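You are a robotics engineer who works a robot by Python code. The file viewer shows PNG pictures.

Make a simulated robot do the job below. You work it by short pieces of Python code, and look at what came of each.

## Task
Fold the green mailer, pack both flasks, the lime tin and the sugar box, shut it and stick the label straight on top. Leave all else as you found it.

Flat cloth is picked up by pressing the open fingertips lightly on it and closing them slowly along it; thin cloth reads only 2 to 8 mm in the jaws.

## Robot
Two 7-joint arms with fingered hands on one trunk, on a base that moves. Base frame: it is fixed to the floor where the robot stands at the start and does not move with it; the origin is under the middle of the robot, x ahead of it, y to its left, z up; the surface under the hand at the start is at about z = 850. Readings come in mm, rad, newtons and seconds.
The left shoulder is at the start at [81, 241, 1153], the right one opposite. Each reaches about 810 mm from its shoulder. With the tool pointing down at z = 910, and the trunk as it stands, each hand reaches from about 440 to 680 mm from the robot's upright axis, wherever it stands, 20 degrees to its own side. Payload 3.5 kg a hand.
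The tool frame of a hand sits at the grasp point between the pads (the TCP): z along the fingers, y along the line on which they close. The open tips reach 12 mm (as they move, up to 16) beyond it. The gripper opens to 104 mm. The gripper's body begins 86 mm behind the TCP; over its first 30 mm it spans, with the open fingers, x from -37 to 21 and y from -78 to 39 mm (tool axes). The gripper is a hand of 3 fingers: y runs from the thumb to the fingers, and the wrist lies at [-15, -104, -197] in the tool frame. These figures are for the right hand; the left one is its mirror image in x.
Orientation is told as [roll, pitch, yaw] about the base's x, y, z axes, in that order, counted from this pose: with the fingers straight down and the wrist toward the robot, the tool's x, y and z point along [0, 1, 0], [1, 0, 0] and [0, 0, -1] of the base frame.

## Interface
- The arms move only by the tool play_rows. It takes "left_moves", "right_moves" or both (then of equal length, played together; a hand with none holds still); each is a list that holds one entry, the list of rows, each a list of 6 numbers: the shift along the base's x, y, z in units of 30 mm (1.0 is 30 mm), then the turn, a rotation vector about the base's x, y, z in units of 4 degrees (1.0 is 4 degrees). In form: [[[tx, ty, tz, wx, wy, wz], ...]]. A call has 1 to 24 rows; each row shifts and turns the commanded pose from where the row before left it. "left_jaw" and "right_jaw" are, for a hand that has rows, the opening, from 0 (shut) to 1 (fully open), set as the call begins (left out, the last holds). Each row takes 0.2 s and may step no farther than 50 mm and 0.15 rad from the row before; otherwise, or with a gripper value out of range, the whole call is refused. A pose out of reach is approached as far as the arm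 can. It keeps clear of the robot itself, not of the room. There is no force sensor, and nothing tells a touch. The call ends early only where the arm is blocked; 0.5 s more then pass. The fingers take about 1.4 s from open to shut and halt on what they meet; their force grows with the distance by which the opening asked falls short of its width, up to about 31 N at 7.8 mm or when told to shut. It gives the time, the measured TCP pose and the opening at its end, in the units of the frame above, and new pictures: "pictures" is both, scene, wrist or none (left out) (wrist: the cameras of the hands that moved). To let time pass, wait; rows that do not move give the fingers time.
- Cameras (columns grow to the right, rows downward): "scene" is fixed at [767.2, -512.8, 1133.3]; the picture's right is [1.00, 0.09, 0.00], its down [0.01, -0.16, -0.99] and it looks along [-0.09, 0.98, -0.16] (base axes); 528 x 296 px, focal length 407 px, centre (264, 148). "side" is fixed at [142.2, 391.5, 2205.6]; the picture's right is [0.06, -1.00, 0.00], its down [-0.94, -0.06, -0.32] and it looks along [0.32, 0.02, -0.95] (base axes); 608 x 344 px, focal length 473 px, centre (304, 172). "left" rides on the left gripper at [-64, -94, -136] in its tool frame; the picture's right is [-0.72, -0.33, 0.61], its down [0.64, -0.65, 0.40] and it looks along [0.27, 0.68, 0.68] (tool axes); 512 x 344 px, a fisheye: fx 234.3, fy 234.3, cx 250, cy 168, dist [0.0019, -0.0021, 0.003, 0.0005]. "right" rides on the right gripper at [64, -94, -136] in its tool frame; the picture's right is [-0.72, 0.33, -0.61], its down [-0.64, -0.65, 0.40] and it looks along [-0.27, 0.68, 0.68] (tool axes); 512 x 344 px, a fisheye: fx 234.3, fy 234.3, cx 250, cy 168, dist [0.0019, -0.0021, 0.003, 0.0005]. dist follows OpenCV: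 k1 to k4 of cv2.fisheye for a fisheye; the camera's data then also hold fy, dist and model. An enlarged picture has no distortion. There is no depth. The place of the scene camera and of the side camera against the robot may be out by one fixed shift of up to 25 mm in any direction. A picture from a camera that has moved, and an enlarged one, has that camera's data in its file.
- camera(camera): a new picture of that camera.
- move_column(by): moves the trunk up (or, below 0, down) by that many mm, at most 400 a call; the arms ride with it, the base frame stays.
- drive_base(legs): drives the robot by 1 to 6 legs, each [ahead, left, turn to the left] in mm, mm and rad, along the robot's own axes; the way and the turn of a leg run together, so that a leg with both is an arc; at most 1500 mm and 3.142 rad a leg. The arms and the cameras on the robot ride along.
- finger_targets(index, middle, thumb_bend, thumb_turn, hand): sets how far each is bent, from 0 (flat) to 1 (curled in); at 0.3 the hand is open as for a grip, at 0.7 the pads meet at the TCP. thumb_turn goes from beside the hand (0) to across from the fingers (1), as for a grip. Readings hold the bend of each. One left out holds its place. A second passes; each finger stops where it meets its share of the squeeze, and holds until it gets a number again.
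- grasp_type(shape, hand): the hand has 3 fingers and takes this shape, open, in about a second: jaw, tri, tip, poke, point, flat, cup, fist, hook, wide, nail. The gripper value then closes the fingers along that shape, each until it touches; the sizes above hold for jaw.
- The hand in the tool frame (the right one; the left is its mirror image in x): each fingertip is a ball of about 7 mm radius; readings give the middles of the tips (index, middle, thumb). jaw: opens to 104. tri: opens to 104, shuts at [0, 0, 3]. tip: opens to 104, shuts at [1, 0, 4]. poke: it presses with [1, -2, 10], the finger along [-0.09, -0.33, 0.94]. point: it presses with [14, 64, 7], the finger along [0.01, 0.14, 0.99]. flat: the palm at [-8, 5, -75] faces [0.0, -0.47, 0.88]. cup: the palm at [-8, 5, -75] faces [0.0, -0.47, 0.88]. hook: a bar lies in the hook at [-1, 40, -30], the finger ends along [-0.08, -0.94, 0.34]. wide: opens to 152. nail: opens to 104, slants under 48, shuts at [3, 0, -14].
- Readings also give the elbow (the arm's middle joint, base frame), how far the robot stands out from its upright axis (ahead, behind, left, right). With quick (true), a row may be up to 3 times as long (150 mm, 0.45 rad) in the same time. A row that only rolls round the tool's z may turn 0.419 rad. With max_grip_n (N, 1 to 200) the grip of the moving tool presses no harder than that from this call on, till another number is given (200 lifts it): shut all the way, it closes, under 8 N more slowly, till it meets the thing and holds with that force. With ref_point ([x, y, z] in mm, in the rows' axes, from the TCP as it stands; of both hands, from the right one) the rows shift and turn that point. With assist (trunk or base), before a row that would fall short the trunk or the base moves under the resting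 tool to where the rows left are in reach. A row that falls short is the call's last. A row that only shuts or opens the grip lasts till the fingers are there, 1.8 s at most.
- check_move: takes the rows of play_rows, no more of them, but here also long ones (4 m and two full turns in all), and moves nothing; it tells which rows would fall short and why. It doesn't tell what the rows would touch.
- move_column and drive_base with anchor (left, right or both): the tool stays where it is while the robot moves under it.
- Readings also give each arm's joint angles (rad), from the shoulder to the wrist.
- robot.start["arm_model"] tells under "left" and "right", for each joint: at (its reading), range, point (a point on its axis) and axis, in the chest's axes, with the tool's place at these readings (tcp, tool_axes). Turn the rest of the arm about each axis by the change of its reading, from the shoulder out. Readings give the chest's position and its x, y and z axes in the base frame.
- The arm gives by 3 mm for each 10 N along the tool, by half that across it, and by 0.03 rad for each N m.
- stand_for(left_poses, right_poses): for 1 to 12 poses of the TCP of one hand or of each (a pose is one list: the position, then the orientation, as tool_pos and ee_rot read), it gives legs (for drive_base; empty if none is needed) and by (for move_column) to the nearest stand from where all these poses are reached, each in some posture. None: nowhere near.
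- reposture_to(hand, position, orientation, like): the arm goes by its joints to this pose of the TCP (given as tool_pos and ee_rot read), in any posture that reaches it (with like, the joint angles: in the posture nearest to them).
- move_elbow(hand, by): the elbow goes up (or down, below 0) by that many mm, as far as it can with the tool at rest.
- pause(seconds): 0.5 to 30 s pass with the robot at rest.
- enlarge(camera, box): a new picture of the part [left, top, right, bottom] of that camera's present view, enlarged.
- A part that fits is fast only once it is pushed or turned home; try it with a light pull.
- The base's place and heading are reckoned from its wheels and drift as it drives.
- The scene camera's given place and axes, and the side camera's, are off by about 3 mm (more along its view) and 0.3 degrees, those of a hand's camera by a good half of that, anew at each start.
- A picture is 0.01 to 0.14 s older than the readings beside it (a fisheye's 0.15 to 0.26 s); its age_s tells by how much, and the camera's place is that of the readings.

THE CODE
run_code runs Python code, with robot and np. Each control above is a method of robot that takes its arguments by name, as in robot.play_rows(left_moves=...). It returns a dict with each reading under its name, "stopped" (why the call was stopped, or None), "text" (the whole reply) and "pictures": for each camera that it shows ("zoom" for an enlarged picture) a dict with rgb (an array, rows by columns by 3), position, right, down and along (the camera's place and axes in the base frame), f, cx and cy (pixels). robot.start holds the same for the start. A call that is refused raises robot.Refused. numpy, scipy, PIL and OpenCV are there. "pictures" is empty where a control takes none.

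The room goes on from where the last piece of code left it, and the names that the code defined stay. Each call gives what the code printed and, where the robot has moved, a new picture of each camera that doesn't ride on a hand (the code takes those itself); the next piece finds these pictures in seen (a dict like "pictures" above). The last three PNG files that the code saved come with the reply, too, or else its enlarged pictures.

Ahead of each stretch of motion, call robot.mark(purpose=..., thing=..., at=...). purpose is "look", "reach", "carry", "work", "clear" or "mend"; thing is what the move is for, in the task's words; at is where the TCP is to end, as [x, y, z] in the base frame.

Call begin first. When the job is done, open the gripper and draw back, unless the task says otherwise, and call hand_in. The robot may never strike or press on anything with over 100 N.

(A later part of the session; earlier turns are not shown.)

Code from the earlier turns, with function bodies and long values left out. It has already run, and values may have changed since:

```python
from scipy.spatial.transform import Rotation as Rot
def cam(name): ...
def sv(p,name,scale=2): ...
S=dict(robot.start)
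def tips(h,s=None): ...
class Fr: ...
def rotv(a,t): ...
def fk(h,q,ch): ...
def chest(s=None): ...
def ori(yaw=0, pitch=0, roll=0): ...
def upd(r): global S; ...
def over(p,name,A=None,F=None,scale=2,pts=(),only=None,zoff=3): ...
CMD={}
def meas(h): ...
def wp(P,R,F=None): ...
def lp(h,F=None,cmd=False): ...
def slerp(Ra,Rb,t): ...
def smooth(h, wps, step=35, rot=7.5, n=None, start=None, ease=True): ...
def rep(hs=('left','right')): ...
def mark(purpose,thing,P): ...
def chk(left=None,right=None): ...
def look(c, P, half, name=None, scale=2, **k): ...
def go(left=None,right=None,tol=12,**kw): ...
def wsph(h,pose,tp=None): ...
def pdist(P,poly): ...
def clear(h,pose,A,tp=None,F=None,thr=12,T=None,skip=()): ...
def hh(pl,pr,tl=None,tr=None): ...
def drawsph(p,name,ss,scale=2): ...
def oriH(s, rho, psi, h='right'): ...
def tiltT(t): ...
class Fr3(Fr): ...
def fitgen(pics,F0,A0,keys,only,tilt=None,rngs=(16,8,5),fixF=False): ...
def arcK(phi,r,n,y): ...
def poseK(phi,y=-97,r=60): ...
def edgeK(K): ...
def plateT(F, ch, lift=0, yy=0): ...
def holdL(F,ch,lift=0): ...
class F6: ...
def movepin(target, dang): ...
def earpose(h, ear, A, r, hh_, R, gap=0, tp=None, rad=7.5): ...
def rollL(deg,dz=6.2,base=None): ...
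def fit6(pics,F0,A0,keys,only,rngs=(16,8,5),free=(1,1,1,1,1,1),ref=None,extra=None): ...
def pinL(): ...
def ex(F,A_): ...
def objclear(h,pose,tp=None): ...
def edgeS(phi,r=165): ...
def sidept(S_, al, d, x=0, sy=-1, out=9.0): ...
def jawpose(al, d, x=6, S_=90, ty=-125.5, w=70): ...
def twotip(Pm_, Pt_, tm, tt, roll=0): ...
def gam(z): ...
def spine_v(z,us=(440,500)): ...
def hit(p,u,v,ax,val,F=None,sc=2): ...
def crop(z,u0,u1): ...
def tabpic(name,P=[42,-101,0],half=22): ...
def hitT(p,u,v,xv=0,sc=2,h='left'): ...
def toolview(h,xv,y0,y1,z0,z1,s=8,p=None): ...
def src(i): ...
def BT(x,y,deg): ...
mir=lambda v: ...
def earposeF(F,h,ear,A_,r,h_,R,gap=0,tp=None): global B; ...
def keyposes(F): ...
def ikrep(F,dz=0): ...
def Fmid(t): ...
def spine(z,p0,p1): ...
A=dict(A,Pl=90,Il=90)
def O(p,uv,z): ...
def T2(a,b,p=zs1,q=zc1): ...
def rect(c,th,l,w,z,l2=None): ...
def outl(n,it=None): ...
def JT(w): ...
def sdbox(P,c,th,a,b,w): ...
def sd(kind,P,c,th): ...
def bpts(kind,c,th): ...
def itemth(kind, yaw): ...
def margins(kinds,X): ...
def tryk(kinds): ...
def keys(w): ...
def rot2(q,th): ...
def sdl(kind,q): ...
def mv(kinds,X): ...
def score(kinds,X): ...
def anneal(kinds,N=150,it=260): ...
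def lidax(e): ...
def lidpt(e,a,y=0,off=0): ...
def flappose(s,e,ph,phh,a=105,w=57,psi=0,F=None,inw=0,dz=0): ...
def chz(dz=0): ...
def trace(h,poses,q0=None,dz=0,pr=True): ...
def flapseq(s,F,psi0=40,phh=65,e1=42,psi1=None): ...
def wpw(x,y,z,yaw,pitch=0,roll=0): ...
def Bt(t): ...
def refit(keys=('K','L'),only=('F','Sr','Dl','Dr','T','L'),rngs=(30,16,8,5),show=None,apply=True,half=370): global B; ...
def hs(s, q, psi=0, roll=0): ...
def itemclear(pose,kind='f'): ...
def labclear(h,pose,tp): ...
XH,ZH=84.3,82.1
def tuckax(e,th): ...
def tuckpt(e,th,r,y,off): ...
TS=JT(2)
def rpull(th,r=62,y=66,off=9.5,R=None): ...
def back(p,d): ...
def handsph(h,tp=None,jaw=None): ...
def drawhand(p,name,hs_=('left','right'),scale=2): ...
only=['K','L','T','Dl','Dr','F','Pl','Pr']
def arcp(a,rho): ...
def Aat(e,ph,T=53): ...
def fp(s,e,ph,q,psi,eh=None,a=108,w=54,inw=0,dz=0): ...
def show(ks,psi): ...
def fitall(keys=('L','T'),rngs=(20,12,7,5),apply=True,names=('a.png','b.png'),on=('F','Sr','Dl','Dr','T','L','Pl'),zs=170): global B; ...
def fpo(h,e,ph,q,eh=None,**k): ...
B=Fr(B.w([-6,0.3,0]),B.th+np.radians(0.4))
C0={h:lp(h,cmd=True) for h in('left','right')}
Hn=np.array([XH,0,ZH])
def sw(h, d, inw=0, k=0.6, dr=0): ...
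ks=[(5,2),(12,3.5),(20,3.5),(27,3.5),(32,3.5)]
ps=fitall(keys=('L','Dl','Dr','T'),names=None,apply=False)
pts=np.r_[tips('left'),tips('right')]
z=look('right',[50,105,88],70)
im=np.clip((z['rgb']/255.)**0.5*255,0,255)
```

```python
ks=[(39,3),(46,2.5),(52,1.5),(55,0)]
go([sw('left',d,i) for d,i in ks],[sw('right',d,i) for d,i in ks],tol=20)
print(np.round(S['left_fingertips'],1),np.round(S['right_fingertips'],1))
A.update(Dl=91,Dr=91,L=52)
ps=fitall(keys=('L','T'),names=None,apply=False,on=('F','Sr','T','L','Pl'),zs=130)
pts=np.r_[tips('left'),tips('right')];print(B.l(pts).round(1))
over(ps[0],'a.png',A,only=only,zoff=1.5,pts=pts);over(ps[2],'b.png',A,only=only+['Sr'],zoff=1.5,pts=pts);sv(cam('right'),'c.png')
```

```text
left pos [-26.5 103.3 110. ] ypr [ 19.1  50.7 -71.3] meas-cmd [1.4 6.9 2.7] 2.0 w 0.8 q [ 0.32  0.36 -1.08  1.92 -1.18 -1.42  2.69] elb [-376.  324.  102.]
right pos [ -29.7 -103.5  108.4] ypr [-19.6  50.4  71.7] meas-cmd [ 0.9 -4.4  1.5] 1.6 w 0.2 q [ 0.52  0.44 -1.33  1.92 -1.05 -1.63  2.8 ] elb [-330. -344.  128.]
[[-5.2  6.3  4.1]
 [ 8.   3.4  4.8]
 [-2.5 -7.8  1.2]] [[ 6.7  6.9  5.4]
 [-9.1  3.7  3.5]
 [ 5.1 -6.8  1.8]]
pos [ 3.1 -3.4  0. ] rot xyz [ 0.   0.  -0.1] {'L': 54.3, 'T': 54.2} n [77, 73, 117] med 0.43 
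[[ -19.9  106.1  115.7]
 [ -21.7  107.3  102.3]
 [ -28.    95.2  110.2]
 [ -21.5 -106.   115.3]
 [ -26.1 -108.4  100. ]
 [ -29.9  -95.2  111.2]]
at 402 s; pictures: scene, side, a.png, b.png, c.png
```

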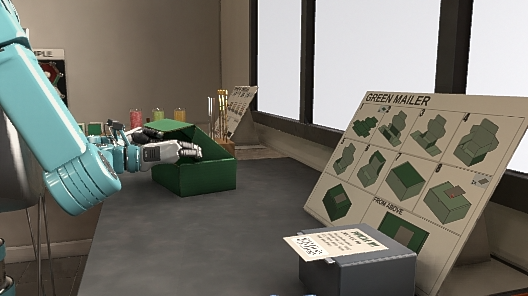

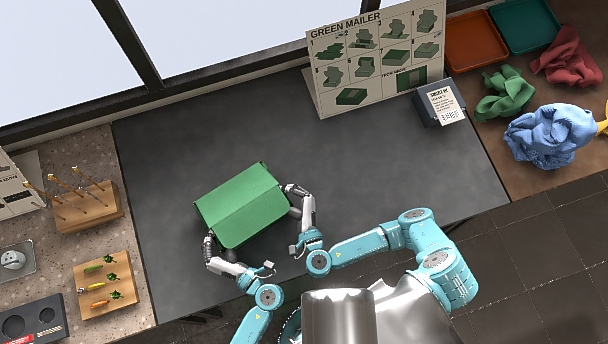

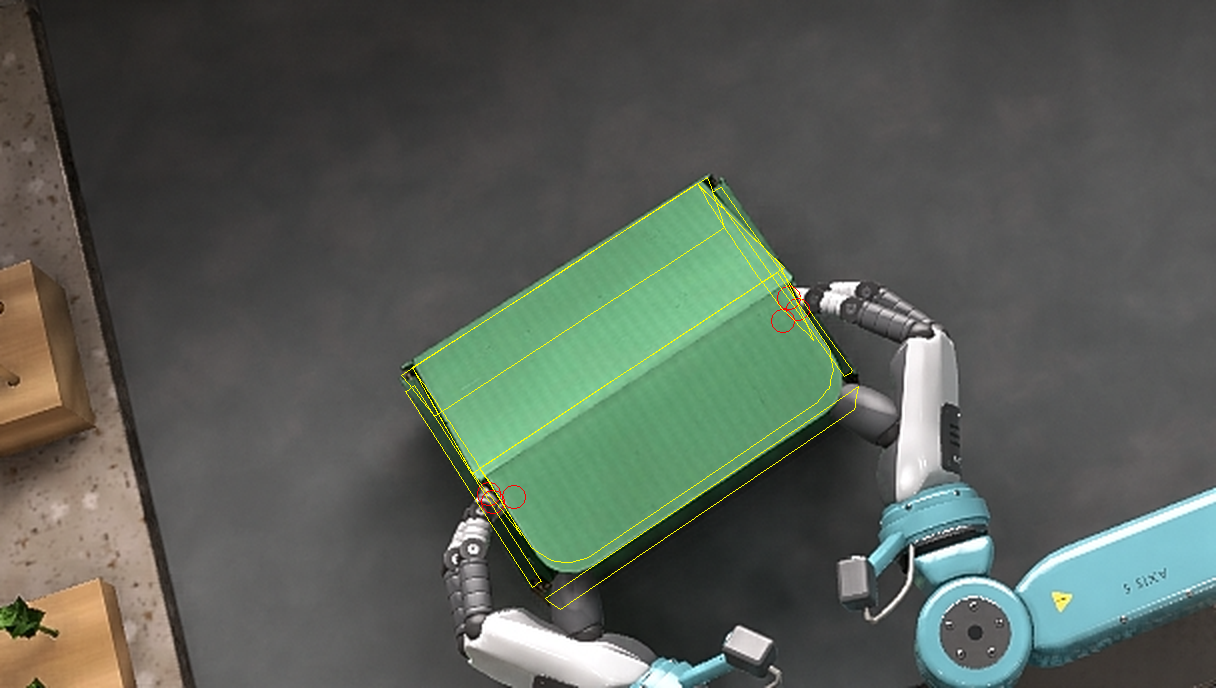

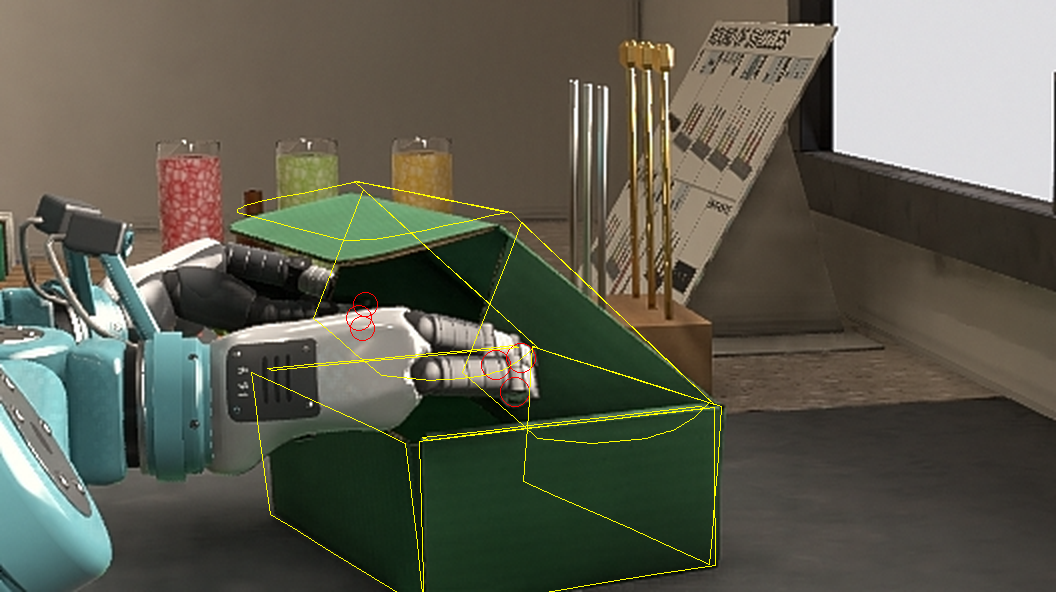

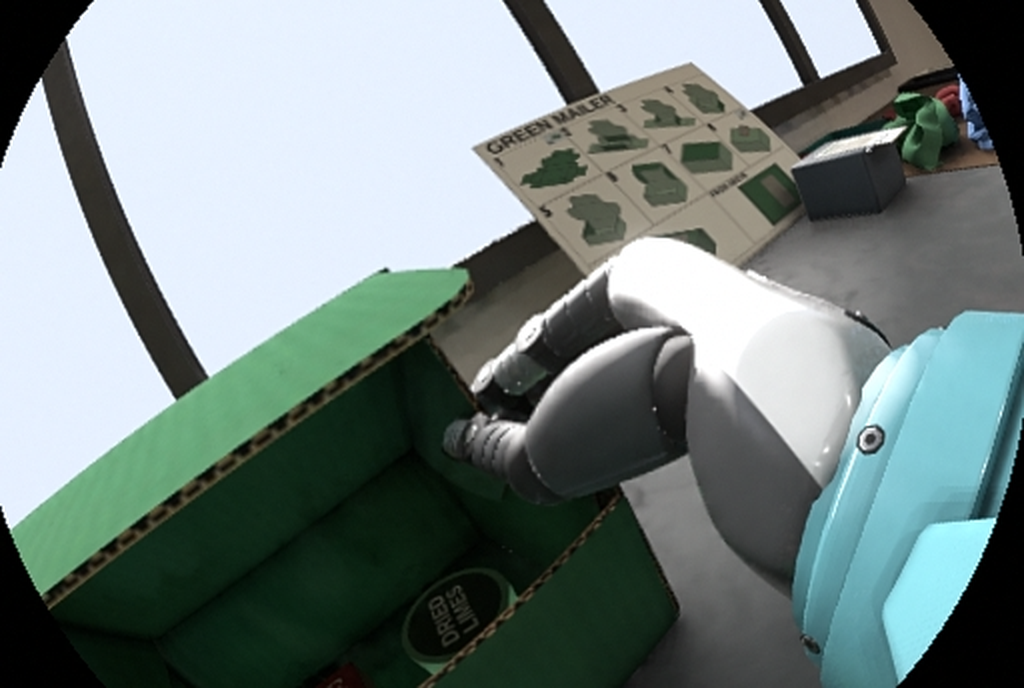

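```python
A.update(L=55.5,T=53,Dl=89,Dr=89)
ps=[look('side',[20,0,110],300),look('scene',[0,0,60],170),look('scene',[0,0,130],220)]
Bt_=Fr(B.w([2,-2,0]),B.th)
over(ps[0],'a.png',A,F=Bt_,only=only,zoff=1.5);over(ps[2],'b.png',A,F=Bt_,only=only+['Sr'],zoff=1.5)
TL28=JT(28);Rl0=lp('left',cmd=True)[1];hsL=handsph('left',TL28)
tipi=[int(np.argmin(np.linalg.norm(hsL[:,:3]-t*[-1,1,1],axis=1))) for t in TL28]
out=[]
for yw in range(-90,1,15):
  for pt in range(-30,46,15):
    for rl in range(-45,46,15):
        R=ori(yw,pt,rl);P=hsL[:,:3]@R.T;ok=[]
        for e in(40,20,0):
            m=-lidax(e)[1];d=P@m-hsL[:,3];i=int(np.argmin(d));far=np.linalg.norm(hsL[:,:3]-hsL[i,:3],axis=1)>14
            ok.append((tipi.index(i) if i in tipi else -1,round(float(d[far].min()-d[i]))))
        if all(o[0]==2 for o in ok): out.append((round(np.degrees(Rot.from_matrix(R@Rl0.T).magnitude())),(yw,pt,rl),ok))
out.sort(key=lambda x:x[0])
for o in out[:30]: print(o)
```

```text
(83, (-15, 15, -15), [(2, 0), (2, 6), (2, 8)])
(84, (-30, 15, -45), [(2, 1), (2, 5), (2, 0)])
(88, (-30, 15, -30), [(2, 2), (2, 6), (2, 4)])
(93, (-30, 15, -15), [(2, 2), (2, 7), (2, 8)])
(97, (-45, 15, -45), [(2, 4), (2, 6), (2, 0)])
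(98, (-60, 30, -45), [(2, 2), (2, 4), (2, 5)])
(100, (-45, 15, -30), [(2, 4), (2, 8), (2, 4)])
(102, (-60, 30, -30), [(2, 2), (2, 4), (2, 7)])
(105, (-45, 15, -15), [(2, 4), (2, 8), (2, 8)])
(112, (-60, 15, -45), [(2, 7), (2, 8), (2, 0)])
(113, (-75, 30, -45), [(2, 5), (2, 5), (2, 5)])
(114, (-90, 45, -45), [(2, 3), (2, 3), (2, 2)])
(114, (-60, 15, -30), [(2, 7), (2, 9), (2, 4)])
(115, (-75, 30, -30), [(2, 5), (2, 6), (2, 7)])
(117, (-90, 45, -30), [(2, 3), (2, 3), (2, 2)])
(117, (-60, 15, -15), [(2, 6), (2, 9), (2, 8)])
(118, (-75, 30, -15), [(2, 4), (2, 6), (2, 8)])
(121, (-90, 45, -15), [(2, 3), (2, 3), (2, 3)])
(121, (-60, 15, 0), [(2, 4), (2, 9), (2, 11)])
(126, (-75, 15, -45), [(2, 9), (2, 9), (2, 0)])
(127, (-90, 30, -45), [(2, 8), (2, 7), (2, 5)])
(127, (-75, 15, -30), [(2, 9), (2, 10), (2, 4)])
(129, (-90, 30, -30), [(2, 8), (2, 8), (2, 7)])
(129, (-75, 15, -15), [(2, 8), (2, 11), (2, 8)])
(131, (-90, 30, -15), [(2, 7), (2, 8), (2, 8)])
(132, (-75, 15, 0), [(2, 7), (2, 10), (2, 11)])
(134, (-90, 30, 0), [(2, 6), (2, 7), (2, 8)])
(140, (-90, 15, -45), [(2, 10), (2, 5), (2, 0)])
(141, (-90, 15, -30), [(2, 10), (2, 9), (2, 4)])
(142, (-90, 15, -15), [(2, 7), (2, 10), (2, 8)])
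at 402 s; pictures: a.png, b.png
```

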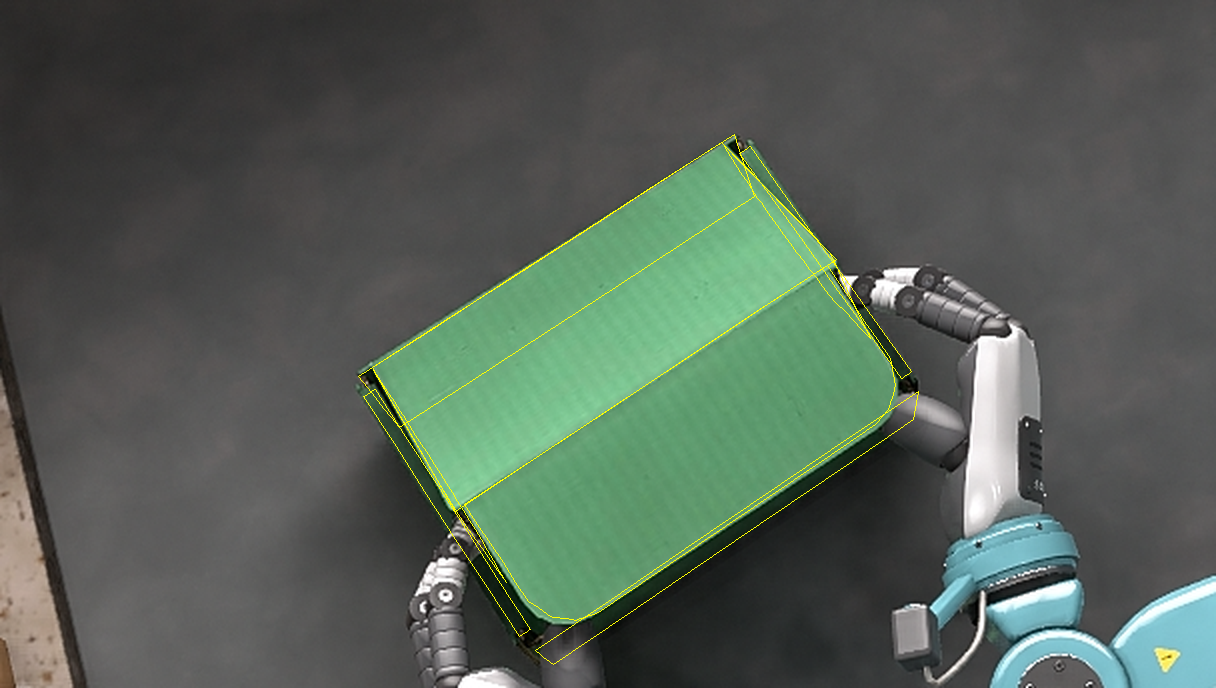

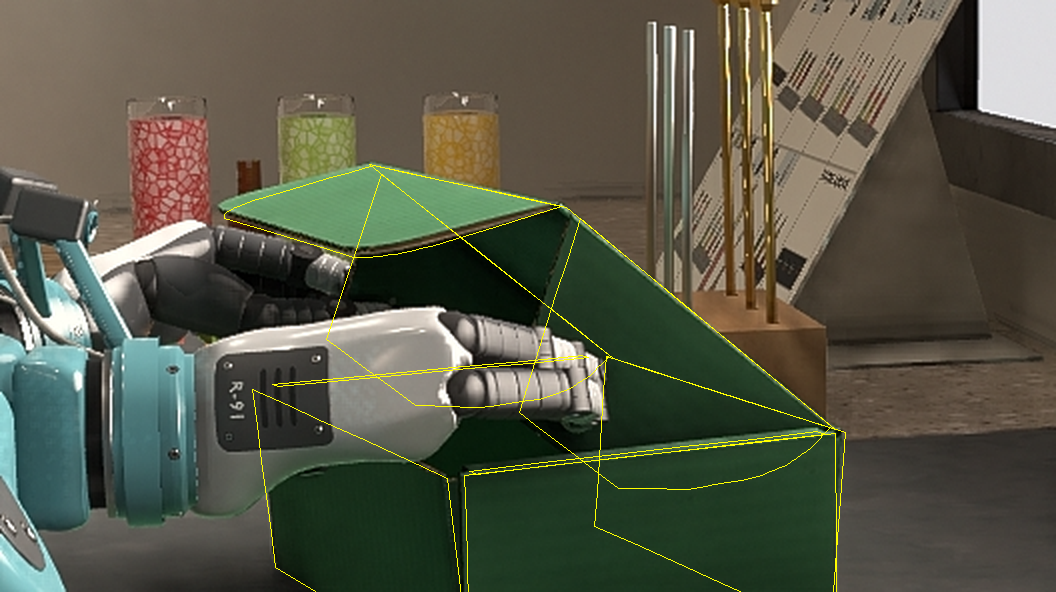

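```python
B=Fr(Bt_.w([0.5,1,0]),Bt_.th);A.update(T=51)
RLp=ori(-55,15,-22);THL=TL28[2]*[-1,1,1]
def lpress(e,a=68,y=15,off=9.5,R=None):
    R=RLp if R is None else R
    return wp(lidpt(e,a,y,-off)-R@THL,R)
Pl,Rl0=lp('left',cmd=True);Pm,Rm=lp('left');print(Pl,Pm)
sl=lambda t:slerp(Rl0,RLp,t)
l15=[wp([-32,100,111],Rl0)]
l15+=smooth('left',[wp([-66,112,115],Rl0),wp([-72,160,126],sl(0.12)),wp([-35,172,180],sl(0.42)),wp([25,100,205],sl(0.8)),lpress(40,off=48),lpress(40,off=13)],step=26,rot=7.6,start=l15[-1])
for p in l15: print(B.l(p[0]).round(0),clear('left',p,A,TL28,thr=13),hh(p,CMD['right'],TL28,TS))
print(chk(l15+[lpress(20),lpress(0)],None))
```

```text
[-30.433  97.387 107.295] [-29.026 104.319 110.   ]
[-32. 100. 111.] {'Dl': (1, (-6, 21, 4))} 41
[-50. 103. 112.] {'Dl': (4, (-6, 21, 4))} 47
[-68. 114. 116.] {} 64
[-75. 140. 120.] {} 102
[-72. 160. 126.] {} 132
[-65. 167. 136.] {} 151
[-56. 172. 148.] {} 168
[-48. 175. 162.] {} 184
[-40. 174. 173.] {} 199
[-34. 171. 181.] {} 210
[-27. 164. 187.] {} 213
[-18. 154. 193.] {} 214
[ -8. 142. 198.] {} 213
[  3. 128. 202.] {} 213
[ 15. 114. 204.] {} 207
[ 26.  99. 205.] {} 200
[ 39.  80. 203.] {} 188
[ 55.  57. 198.] {} 174
[ 69.  32. 190.] {} 160
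[ 78.  12. 181.] {} 147
[ 77.  -0. 170.] {} 134
[ 64.  -1. 153.] {} 118
[ 55.   0. 144.] {'L': (3, (0, -21, 3))} 109
every row is in reach
at 402 s; pictures: scene, side
```

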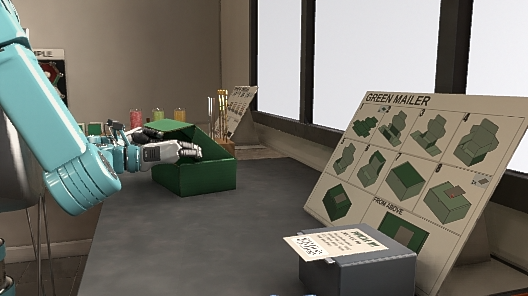

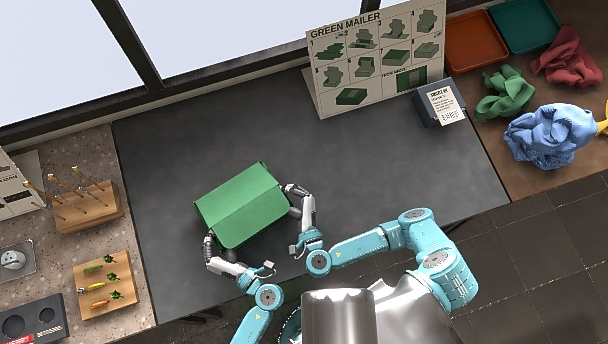

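```python
Pr,Rr0=lp('right',cmd=True);Prm=lp('right')[0];print(Pr,Prm)
mark('clear','green mailer dust flaps',l15[3][0])
go([wp([-30,103,109.5],Rl0)]*2,[wp([Pr[0],Prm[1]-0.5,Pr[2]],Rr0)]*2,lj=0.185)
l15[0]=wp([-38,102,111],Rl0)
mark('reach','green mailer lid',l15[-1][0])
go(l15,None)
ps=fitall(keys=('L','T'),names=None,apply=False,on=('F','Sr','T','L','Pl'),zs=130)
pts=np.r_[tips('left'),tips('right')];print(B.l(pts).round(1));rep()
over(ps[0],'a.png',A,only=only,zoff=1.5,pts=pts);over(ps[2],'b.png',A,only=only+['Sr'],zoff=1.5,pts=pts);sv(cam('right'),'c.png')
```

```text
[-33.141 -98.04  106.915] [ -32.206 -102.452  108.4  ]
left pos [-28.8 104.1 109.8] ypr [ 19.7  48.5 -71. ] meas-cmd [1.2 1.1 0.3] 0.3 w 7.6 q [ 0.32  0.38 -1.08  1.94 -1.15 -1.4   2.68] elb [-381.  329.  108.]
right pos [ -31.  -104.8  107.9] ypr [-19.5  49.9  71.8] meas-cmd [ 2.1 -1.9  1. ] 1.1 w 0.2 q [ 0.52  0.45 -1.33  1.93 -1.04 -1.62  2.81] elb [-335. -348.  128.]
left pos [ 56.    2.3 141.6] ypr [-54.6  15.2 -21.7] meas-cmd [ 1.2  2.1 -2.1] 0.5 w 26.7 q [ 1.89  0.3  -2.34  1.27  0.27  0.41  1.96] elb [-165.  314.  429.]
pos [-3.3  2.3  0. ] rot xyz [0.   0.   1.99] {'L': 55.1, 'T': 53.8} n [79, 73, 124] med 0.46 
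[[  65.   -17.7  146. ]
 [  77.5   -8.7  139.2]
 [  41.9   17.3  133.9]
 [ -25.7 -104.7  114.4]
 [ -31.9 -106.7   95.8]
 [ -33.   -94.4  109.4]]
left pos [ 56.    2.3 141.6] ypr [-54.6  15.2 -21.7] meas-cmd [ 1.2  2.1 -2.1] 0.5 w 26.7 q [ 1.89  0.3  -2.34  1.27  0.27  0.41  1.96] elb [-165.  314.  429.]
right pos [ -32.1 -102.7  108.4] ypr [-19.8  49.2  71.8] meas-cmd [1.  0.3 1.5] 0.7 w 0.2 q [ 0.52  0.45 -1.33  1.93 -1.04 -1.61  2.8 ] elb [-335. -345.  130.]
at 408 s; pictures: scene, side, a.png, b.png, c.png
```

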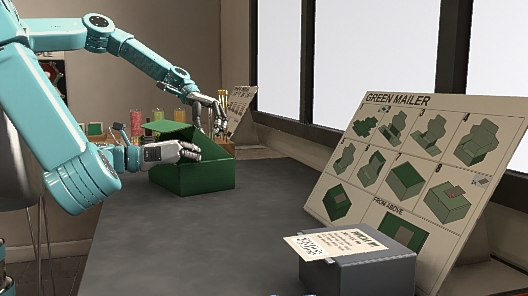

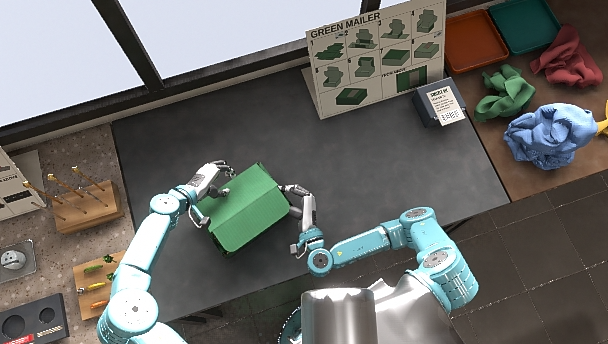

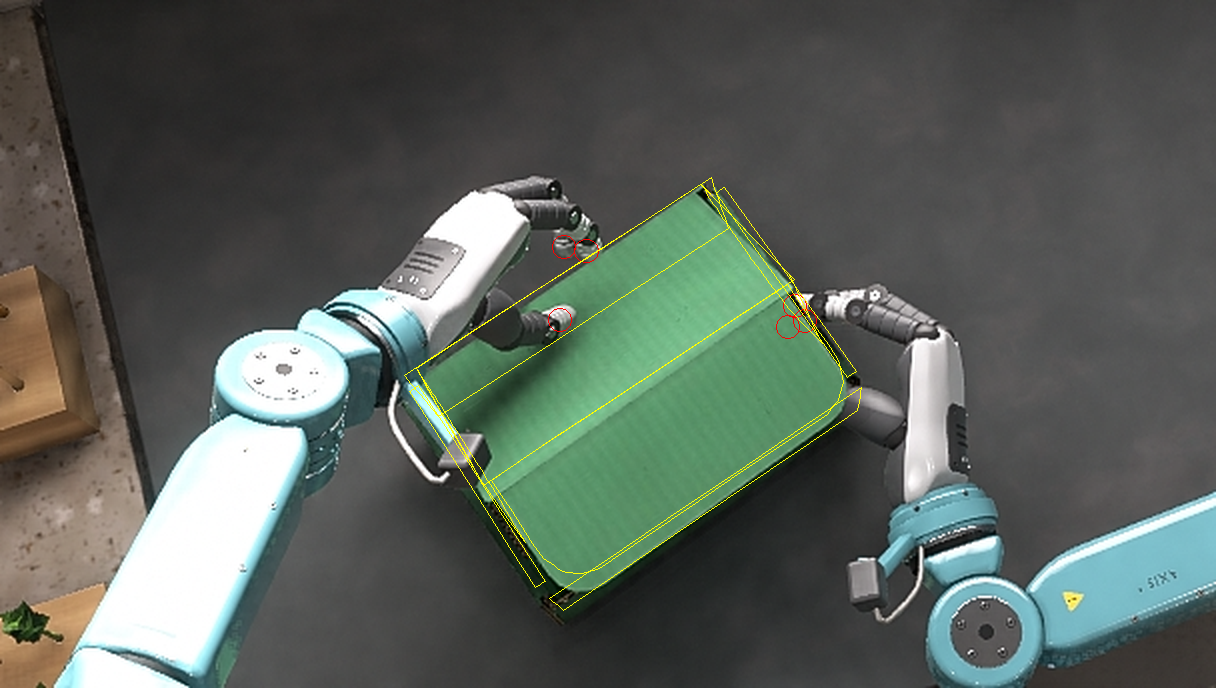

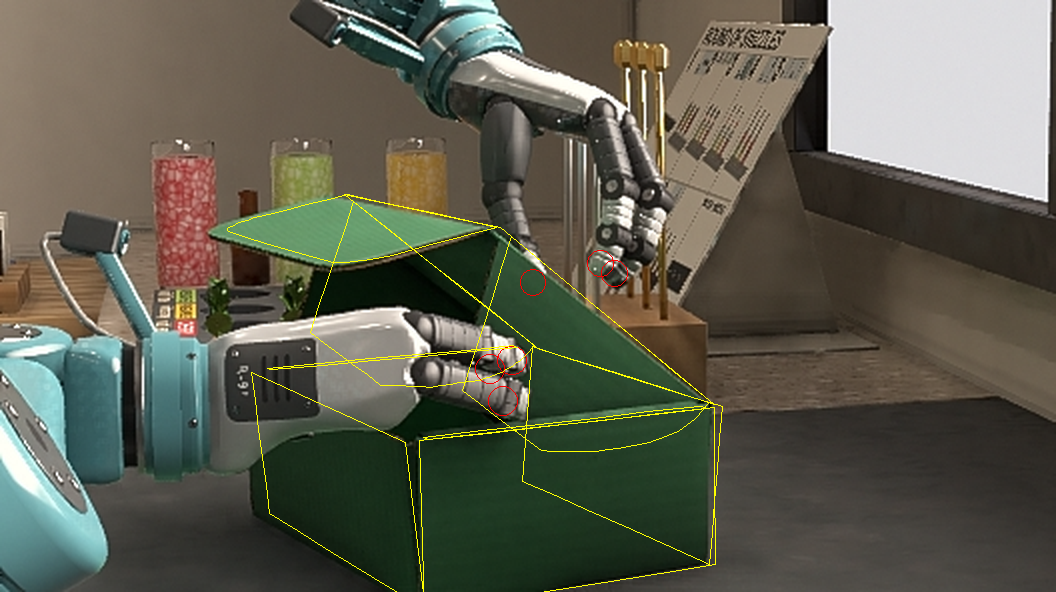

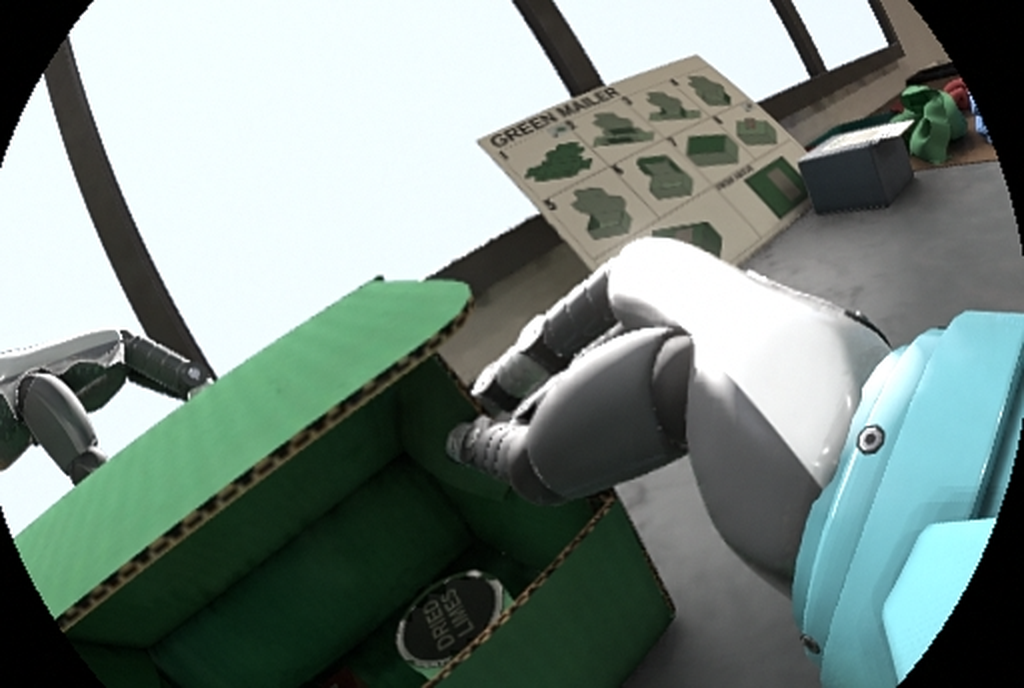

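```python
B=Fr(B.w([-3,2,0]),B.th+np.radians(2));A.update(L=55.6,T=52)
print({h:B.l(fk(h,np.array(S[h+'_joint angles']),chest())[2][1]).round(0) for h in('left','right')},S['stands out'],B.l([*S['robot x, y, heading'][:2],849]))
TR26=JT(26);hsR=handsph('right',TR26);near=hsR[:,2]>-50
def rpush(e,th,R,r=48,y=0,pre=0,tp=TR26):
    hs_=handsph('right',tp);t,m=tuckax(e,th);Q=hs_[:,:3]@R.T;k=np.where(hs_[:,2]>-12)[0];d=Q[k]@m-hs_[k,3];i=k[np.argmin(d)]
    w=np.exp(-(d-d.min())/2);c=(Q[k]*w[:,None]).sum(0)/w.sum();c=c-m*(c@m)+m*d.min()
    return wp(tuckpt(e,th,r,y,1.5-pre)-c,R)
Rr0=lp('right',cmd=True)[1];sh=B.l(fk('right',np.array(S['right_joint angles']),chest())[2][1]);out=[]
seq=[(40,52),(38,80),(35,100),(23,96)]
for yw in range(0,106,15):
  for pt in range(-15,61,15):
    for rl in range(-15,61,15):
        R=ori(yw,pt,rl);ps_=[rpush(e,th,R) for e,th in seq];W=[B.l(p[0]+p[1]@[-15,-104,-197]) for p in ps_];dm=min(np.linalg.norm(w-sh) for w in W)
        if dm<335: continue
        ax=R@np.array([15,104,197])/223;off=np.degrees(np.arccos(ax@-tuckax(33,100)[1]))
        out.append((round(off),(yw,pt,rl),round(dm),round(np.degrees(Rot.from_matrix(R@Rr0.T).magnitude())),W[0].round(0)))
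out.sort(key=lambda x:x[0])
for o in out[:24]: print(o)
```

```text
{'left': array([-444.,  256.,  386.]), 'right': array([-460., -225.,  386.])} [627.0, 240.0, 388.0, 411.0] [-509.183   15.669    0.   ]
(40, (0, 0, -15), 359, 104, array([-207.,   33.,  376.]))
(50, (30, -15, -15), 366, 127, array([-168.,   -3.,  400.]))
(50, (45, -15, -15), 354, 135, array([-164.,  -25.,  400.]))
(51, (60, -15, -15), 348, 145, array([-155.,  -44.,  400.]))
(52, (15, -15, -15), 382, 119, array([-166.,   19.,  400.]))
(54, (0, -15, 0), 369, 103, array([-158.,  -13.,  402.]))
(54, (75, -15, -15), 352, 154, array([-141.,  -61.,  400.]))
(55, (0, -15, -15), 401, 112, array([-158.,   40.,  400.]))
(56, (0, -15, 15), 342, 96, array([-158.,  -64.,  394.]))
(56, (15, -15, 0), 364, 112, array([-152.,  -31.,  403.]))
(57, (90, -15, -15), 363, 164, array([-124.,  -73.,  400.]))
(58, (30, -15, 0), 363, 122, array([-142.,  -47.,  403.]))
(60, (60, 0, 0), 341, 133, array([-136., -112.,  379.]))
(61, (15, -15, 15), 351, 107, array([-139.,  -81.,  394.]))
(61, (45, -15, 0), 367, 132, array([-128.,  -60.,  403.]))
(61, (90, 0, -15), 354, 156, array([-117., -114.,  376.]))
(61, (105, -15, -15), 378, 174, array([-104.,  -81.,  401.]))
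(64, (45, 0, 15), 342, 118, array([-130., -130.,  370.]))
(64, (60, 45, 15), 341, 99, array([-147., -189.,  254.]))
(65, (60, -15, 0), 379, 143, array([-111.,  -69.,  404.]))
(65, (60, 30, 15), 335, 109, array([-123., -173.,  301.]))
(65, (60, 60, 0), 342, 99, array([-171., -189.,  207.]))
(66, (60, 60, 15), 349, 90, array([-165., -193.,  202.]))
(67, (15, -15, 30), 347, 103, array([-126., -132.,  370.]))
at 408 s; pictures: none, as the robot has not moved
```

```python
Pr,Rr0=lp('right',cmd=True);print(Pr,lp('right')[0],np.degrees(Rot.from_matrix(hs(-1,62,0)@Rr0.T).as_rotvec()))
r16=smooth('right',[wp([-46,-101,111],Rr0),wp([-72,-110,114],Rr0),wp([-78,-150,116],Rr0)],step=22)
for p in r16: print(B.l(p[0]).round(0),clear('right',p,A,TR26,thr=13))
print(chk(None,r16))
DZ=100
for q,psi in((62,15),(62,28),(55,28)):
    RPu=hs(-1,q,psi);st=(r16[-1][0]+[0,0,DZ],r16[-1][1])
    pp=[st,wp([-84,-80,205],slerp(Rr0,RPu,0.5))]+[rpush(e,th,RPu) for e,th in seq]
    q0=trace('right',r16)[-1][4]
    o=trace('right',pp,q0,DZ);print(q,psi,[(round(a),round(float(c),2),d) for a,b,c,d,_,_ in o],[B.l(x[5]).round(0).tolist() for x in o[-2:]])
    for (e,th),p in zip(seq,pp[2:]): print('   ',B.l(p[0]).round(0),clear('right',p,Aat(e,89,th),TR26,thr=12),hh(lpress(e),p,TL28,TR26))
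o=trace('left',[CMD['left'],lpress(20),lpress(0),lpress(0,a=130)],None,DZ);print([(round(a),round(float(c),2),d) for a,b,c,d,_,_ in o])
```

```text
[ -33.785 -103.836  106.915] [ -32.747 -103.575  108.4  ] [17.734 -5.933  8.458]
[ -46. -101.  111.] {'Dr': (1, (6, 20, 4)), 'Sr': (13, (-11, 20, 4)), 'Pr': (13, (-11, 20, 4))}
[ -66. -106.  113.] {'Dr': (9, (6, 20, 4))}
[ -77. -119.  115.] {}
[ -80. -139.  116.] {}
[ -78. -150.  116.] {}
every row is in reach
62 15 [(0, 0.26, 6), (0, 0.3, 6), (0, 0.3, 6), (0, 0.21, 6), (0, 0.14, 6), (0, 0.02, 6)] [[-422.0, -223.0, 186.0], [-435.0, -218.0, 184.0]]
    [-90.  25. 189.] {'T': (0, (-11, 20, 4))} 79
    [-87.  26. 160.] {'T': (0, (-11, 20, 4))} 90
    [-79.  27. 137.] {'T': (0, (-11, 33, -2))} 78
    [-90.  27. 102.] {'F': (0, (-11, 20, 4)), 'T': (0, (-11, 33, -2))} 83
62 28 [(0, 0.26, 6), (0, 0.38, 3), (0, 0.45, 1), (0, 0.45, 1), (0, 0.44, 6), (0, 0.34, 6)] [[-419.0, -213.0, 186.0], [-432.0, -213.0, 185.0]]
    [-88.  24. 189.] {'T': (0, (-11, 20, 4))} 79
    [-85.  26. 159.] {'T': (0, (-11, 20, 4))} 87
    [-80.  27. 130.] {'T': (0, (6, 33, -2))} 78
    [-92.  26.  96.] {'F': (-8, (-11, 20, 4)), 'T': (0, (6, 33, -2))} 86
55 28 [(0, 0.26, 6), (0, 0.35, 3), (0, 0.48, 3), (0, 0.54, 1), (0, 0.48, 6), (0, 0.38, 6)] [[-416.0, -241.0, 187.0], [-430.0, -241.0, 185.0]]
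    [-91.  23. 189.] {'T': (0, (-11, 20, 4))} 83
    [-88.  27. 158.] {'T': (0, (-11, 20, 4))} 88
    [-84.  27. 131.] {'T': (0, (-11, 33, -2))} 80
    [-95.  27.  96.] {'F': (-7, (-11, 20, 4)), 'T': (0, (6, 33, -2))} 86
[(0, 0.33, 2), (0, 0.38, 2), (0, 0.42, 2), (0, 0.47, 2)]
at 408 s; pictures: scene, side
```

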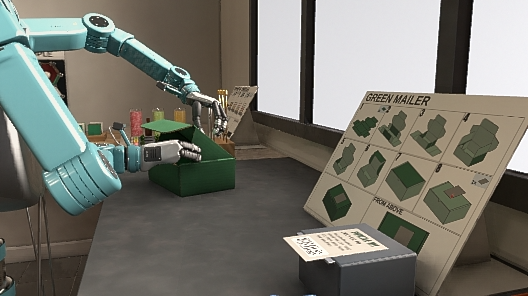

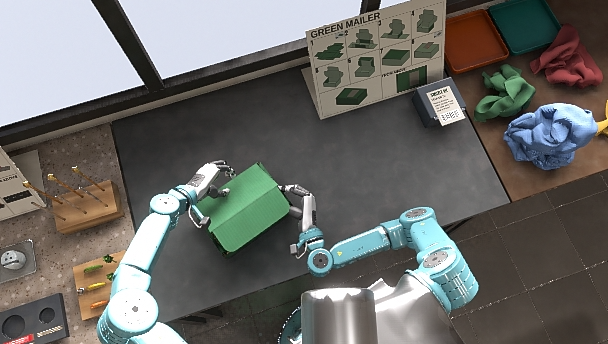

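```python
mark('clear','green mailer dust flaps',r16[-1][0])
P,R=lpress(40,off=9.5);Lc=(P-B.R@np.array([1,1,-1.]),R)
go([Lc]*3,[wp([-33.5,-103,109],Rr0)]*3,rj=0.25)
go(None,r16)
ps=fitall(keys=('L','T'),names=None,apply=True,on=('F','Sr','T','L','Pl'),zs=130)
pts=np.r_[tips('left'),tips('right')];print(B.l(pts).round(1));rep()
over(ps[0],'a.png',A,only=only,zoff=1.5,pts=pts);over(ps[2],'b.png',A,only=only+['Sr'],zoff=1.5,pts=pts);sv(cam('right'),'c.png')
```

```text
left pos [ 54.9   0.3 142.6] ypr [-54.9  15.  -21.8] meas-cmd [3.3 1.1 0.6] 0.2 w 29.7 q [ 1.9   0.33 -2.34  1.34  0.28  0.34  1.96] elb [-153.  325.  436.]
right pos [ -32.9 -102.5  109.3] ypr [-22.   48.   71.3] meas-cmd [0.6 0.5 0.3] 0.5 w 26.5 q [ 0.52  0.46 -1.33  1.94 -1.03 -1.6   2.79] elb [-341. -341.  130.]
right pos [ -78.5 -148.4  115.7] ypr [-22.5  47.5  71.4] meas-cmd [-0.5  1.6 -0.3] 0.5 w 26.5 q [ 0.37  0.63 -1.28  2.14 -1.11 -1.59  2.79] elb [-386. -384.  136.]
pos [-0.6  1.1  0. ] rot xyz [0.   0.   0.43] {'L': 53.3, 'T': 53.7} n [90, 72, 104] med 0.44 
[[  64.5  -21.7  147.4]
 [  77.1  -12.8  140.5]
 [  41.6   13.7  135. ]
 [ -67.3 -163.9  125.2]
 [ -69.9 -169.1  108.5]
 [ -83.9 -128.4  111.6]]
left pos [ 55.8  -1.5 143. ] ypr [-55.3  15.  -21.8] meas-cmd [3.6 0.7 1. ] 0.2 w 28.9 q [ 1.91  0.33 -2.34  1.34  0.28  0.35  1.96] elb [-152.  327.  434.]
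right pos [ -79.  -148.9  115.7] ypr [-22.9  47.5  71.4] meas-cmd [-0.5  1.6 -0.3] 0.5 w 26.5 q [ 0.37  0.63 -1.28  2.14 -1.11 -1.59  2.79] elb [-389. -383.  136.]
at 411 s; pictures: scene, side, a.png, b.png, c.png
```

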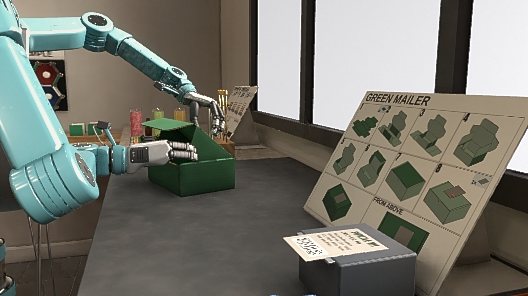

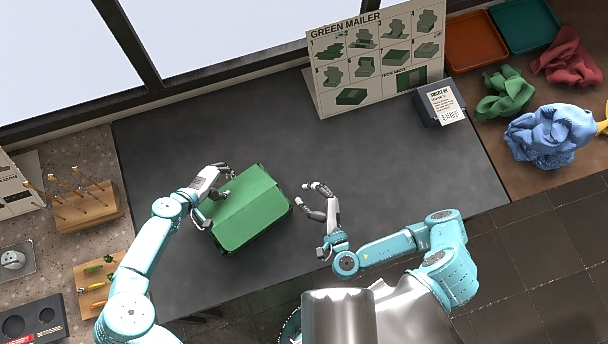

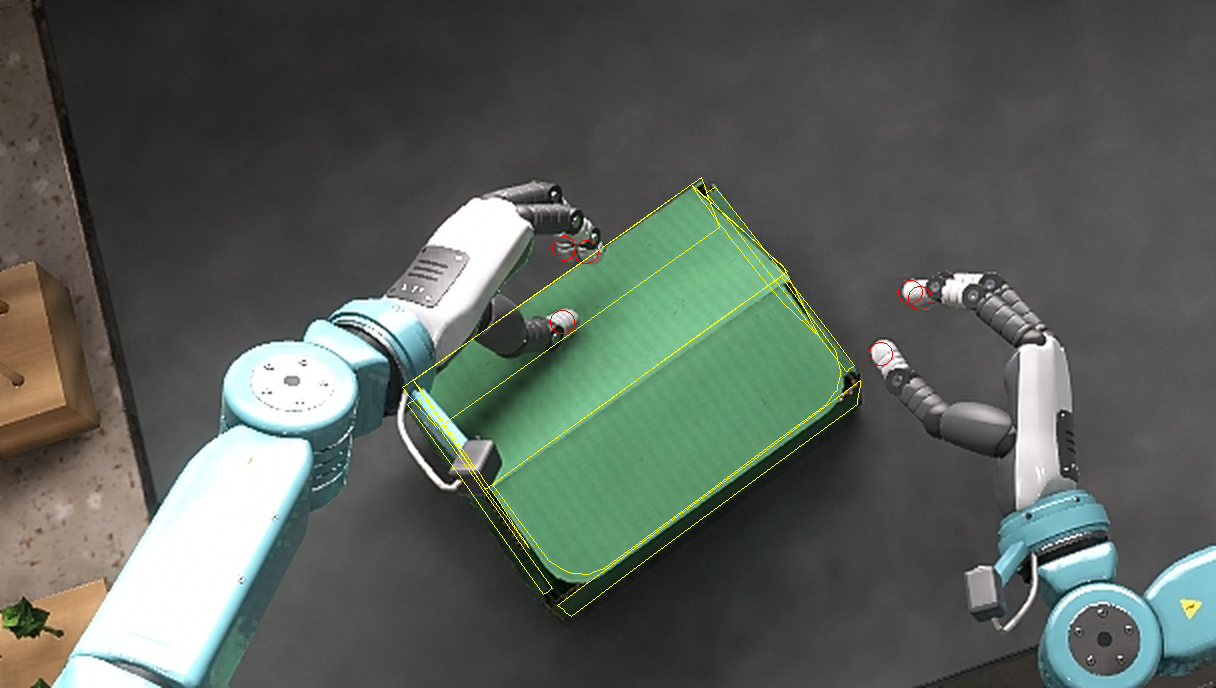

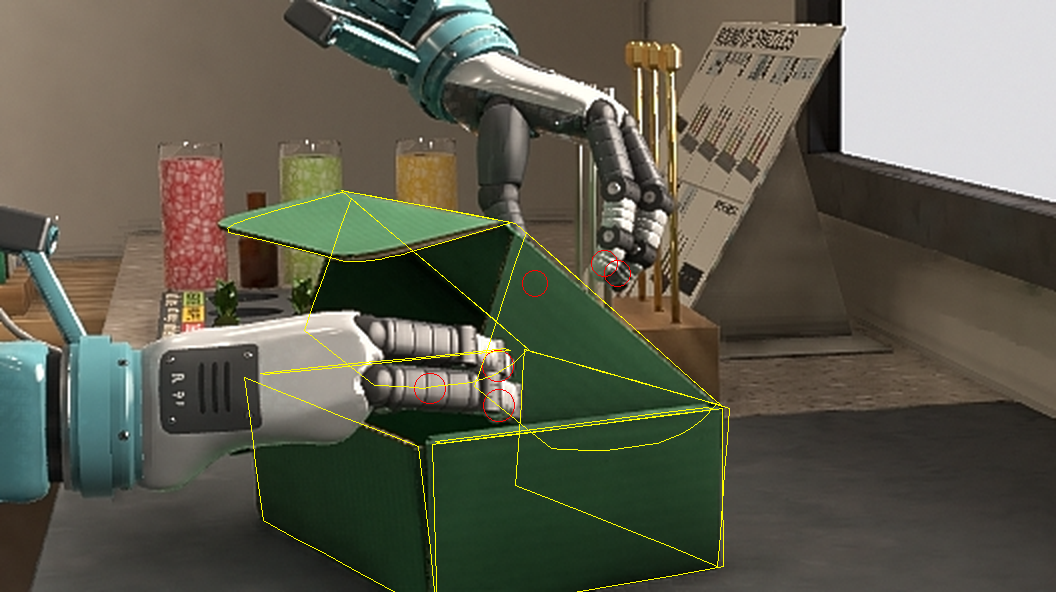

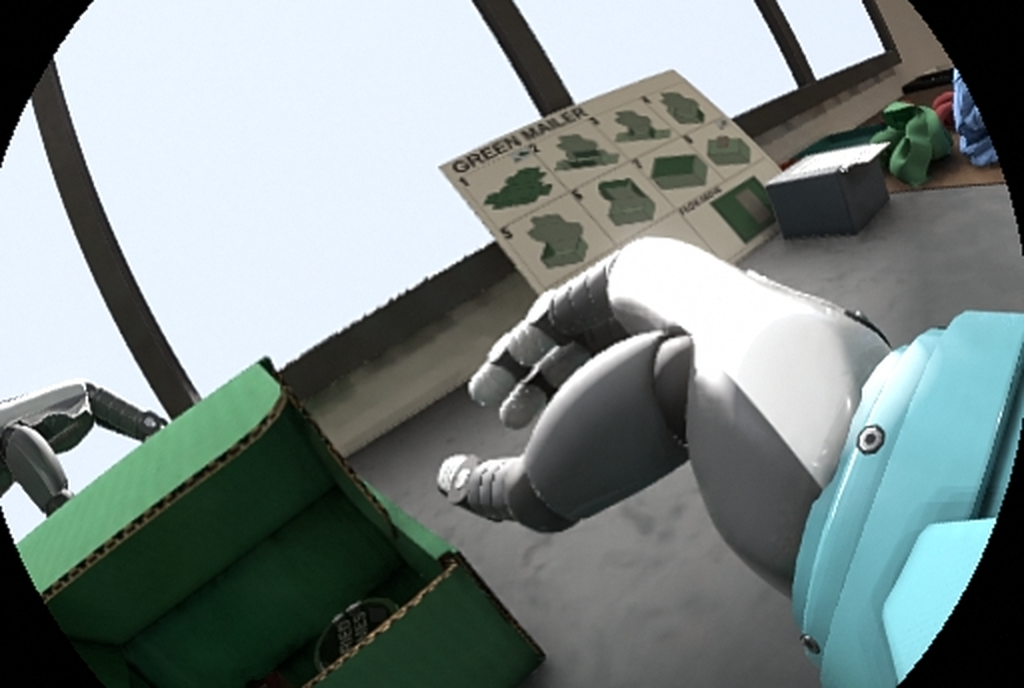

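```python
m0={h:meas(h) for h in('left','right')}
mark('reach','green mailer tuck flap',m0['right'][0]+[0,0,100])
r=upd(robot.move_column(by=100,anchor='left'));print(r['text'][:500])
m1=meas('right');CMD['right']=(CMD['right'][0]+m1[0]-m0['right'][0],m1[1]@m0['right'][1].T@CMD['right'][1])
rep();print(B.R.T@(meas('left')[0]-m0['left'][0]),B.R.T@(m1[0]-m0['right'][0]))
ps=fitall(keys=('L','T'),names=None,apply=True,on=('F','Sr','T','L','Pl'),zs=130)
pts=np.r_[tips('left'),tips('right')];print(B.l(pts).round(1))
over(ps[0],'a.png',A,only=only,zoff=1.5,pts=pts);over(ps[2],'b.png',A,only=only+['Sr'],zoff=1.5,pts=pts)
```

```text
t: 413.1
left_tool_pos: [523.4, 613.6, 990.9]
left_ee_rot: [-0.394, -0.241, -0.154]
left_width: 29.7
left_shape: wide
left_bend: [0.59, 0.59, 0.58, 1.0]
left_fingertips: [[-5.6, 21.5, 3.2], [11.3, 21.2, 3.8], [0.2, -22.1, 2.9]]
left_joint angles: [1.531, 0.23, -2.262, 0.976, 0.25, 0.452, 1.838]
left_elbow: [162.0, 692.4, 1290.9]
right_tool_pos: [517.7, 413.3, 1065.9]
right_ee_rot: [1.347, -0.238, -0.489]
right_width: 26.5
right_shape: jaw
right_bend: [0.6, 0.6, 0.6, 1.0]
right_fingertips: [[6.1,
left pos [ 56.7  -0.8 141.9] ypr [-55.4  14.9 -21.9] meas-cmd [ 4.5  1.5 -0.1] 0.1 w 29.7 q [ 1.53  0.23 -2.26  0.98  0.25  0.45  1.84] elb [-165.  295.  442.]
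right pos [ -78.7 -148.5  216.9] ypr [-22.9  47.5  71.4] meas-cmd [-0.5  1.6 -0.3] 0.5 w 26.5 q [-0.17  0.26 -0.62  2.1  -1.31 -0.97  2.56] elb [-523. -285.  194.]
[ 0.937  0.776 -1.1  ] [  0.252   0.443 101.2  ]
pos [-0.2  0.1  0. ] rot xyz [ 0.    0.   -0.03] {'L': 53.7, 'T': 53.4} n [91, 79, 113] med 0.48 
[[  65.7  -21.1  146.2]
 [  78.3  -12.2  139.3]
 [  42.8   14.4  134. ]
 [ -66.7 -163.6  226.4]
 [ -69.3 -168.8  209.7]
 [ -82.8 -128.3  210.5]]
at 413 s; pictures: scene, side, a.png, b.png
```

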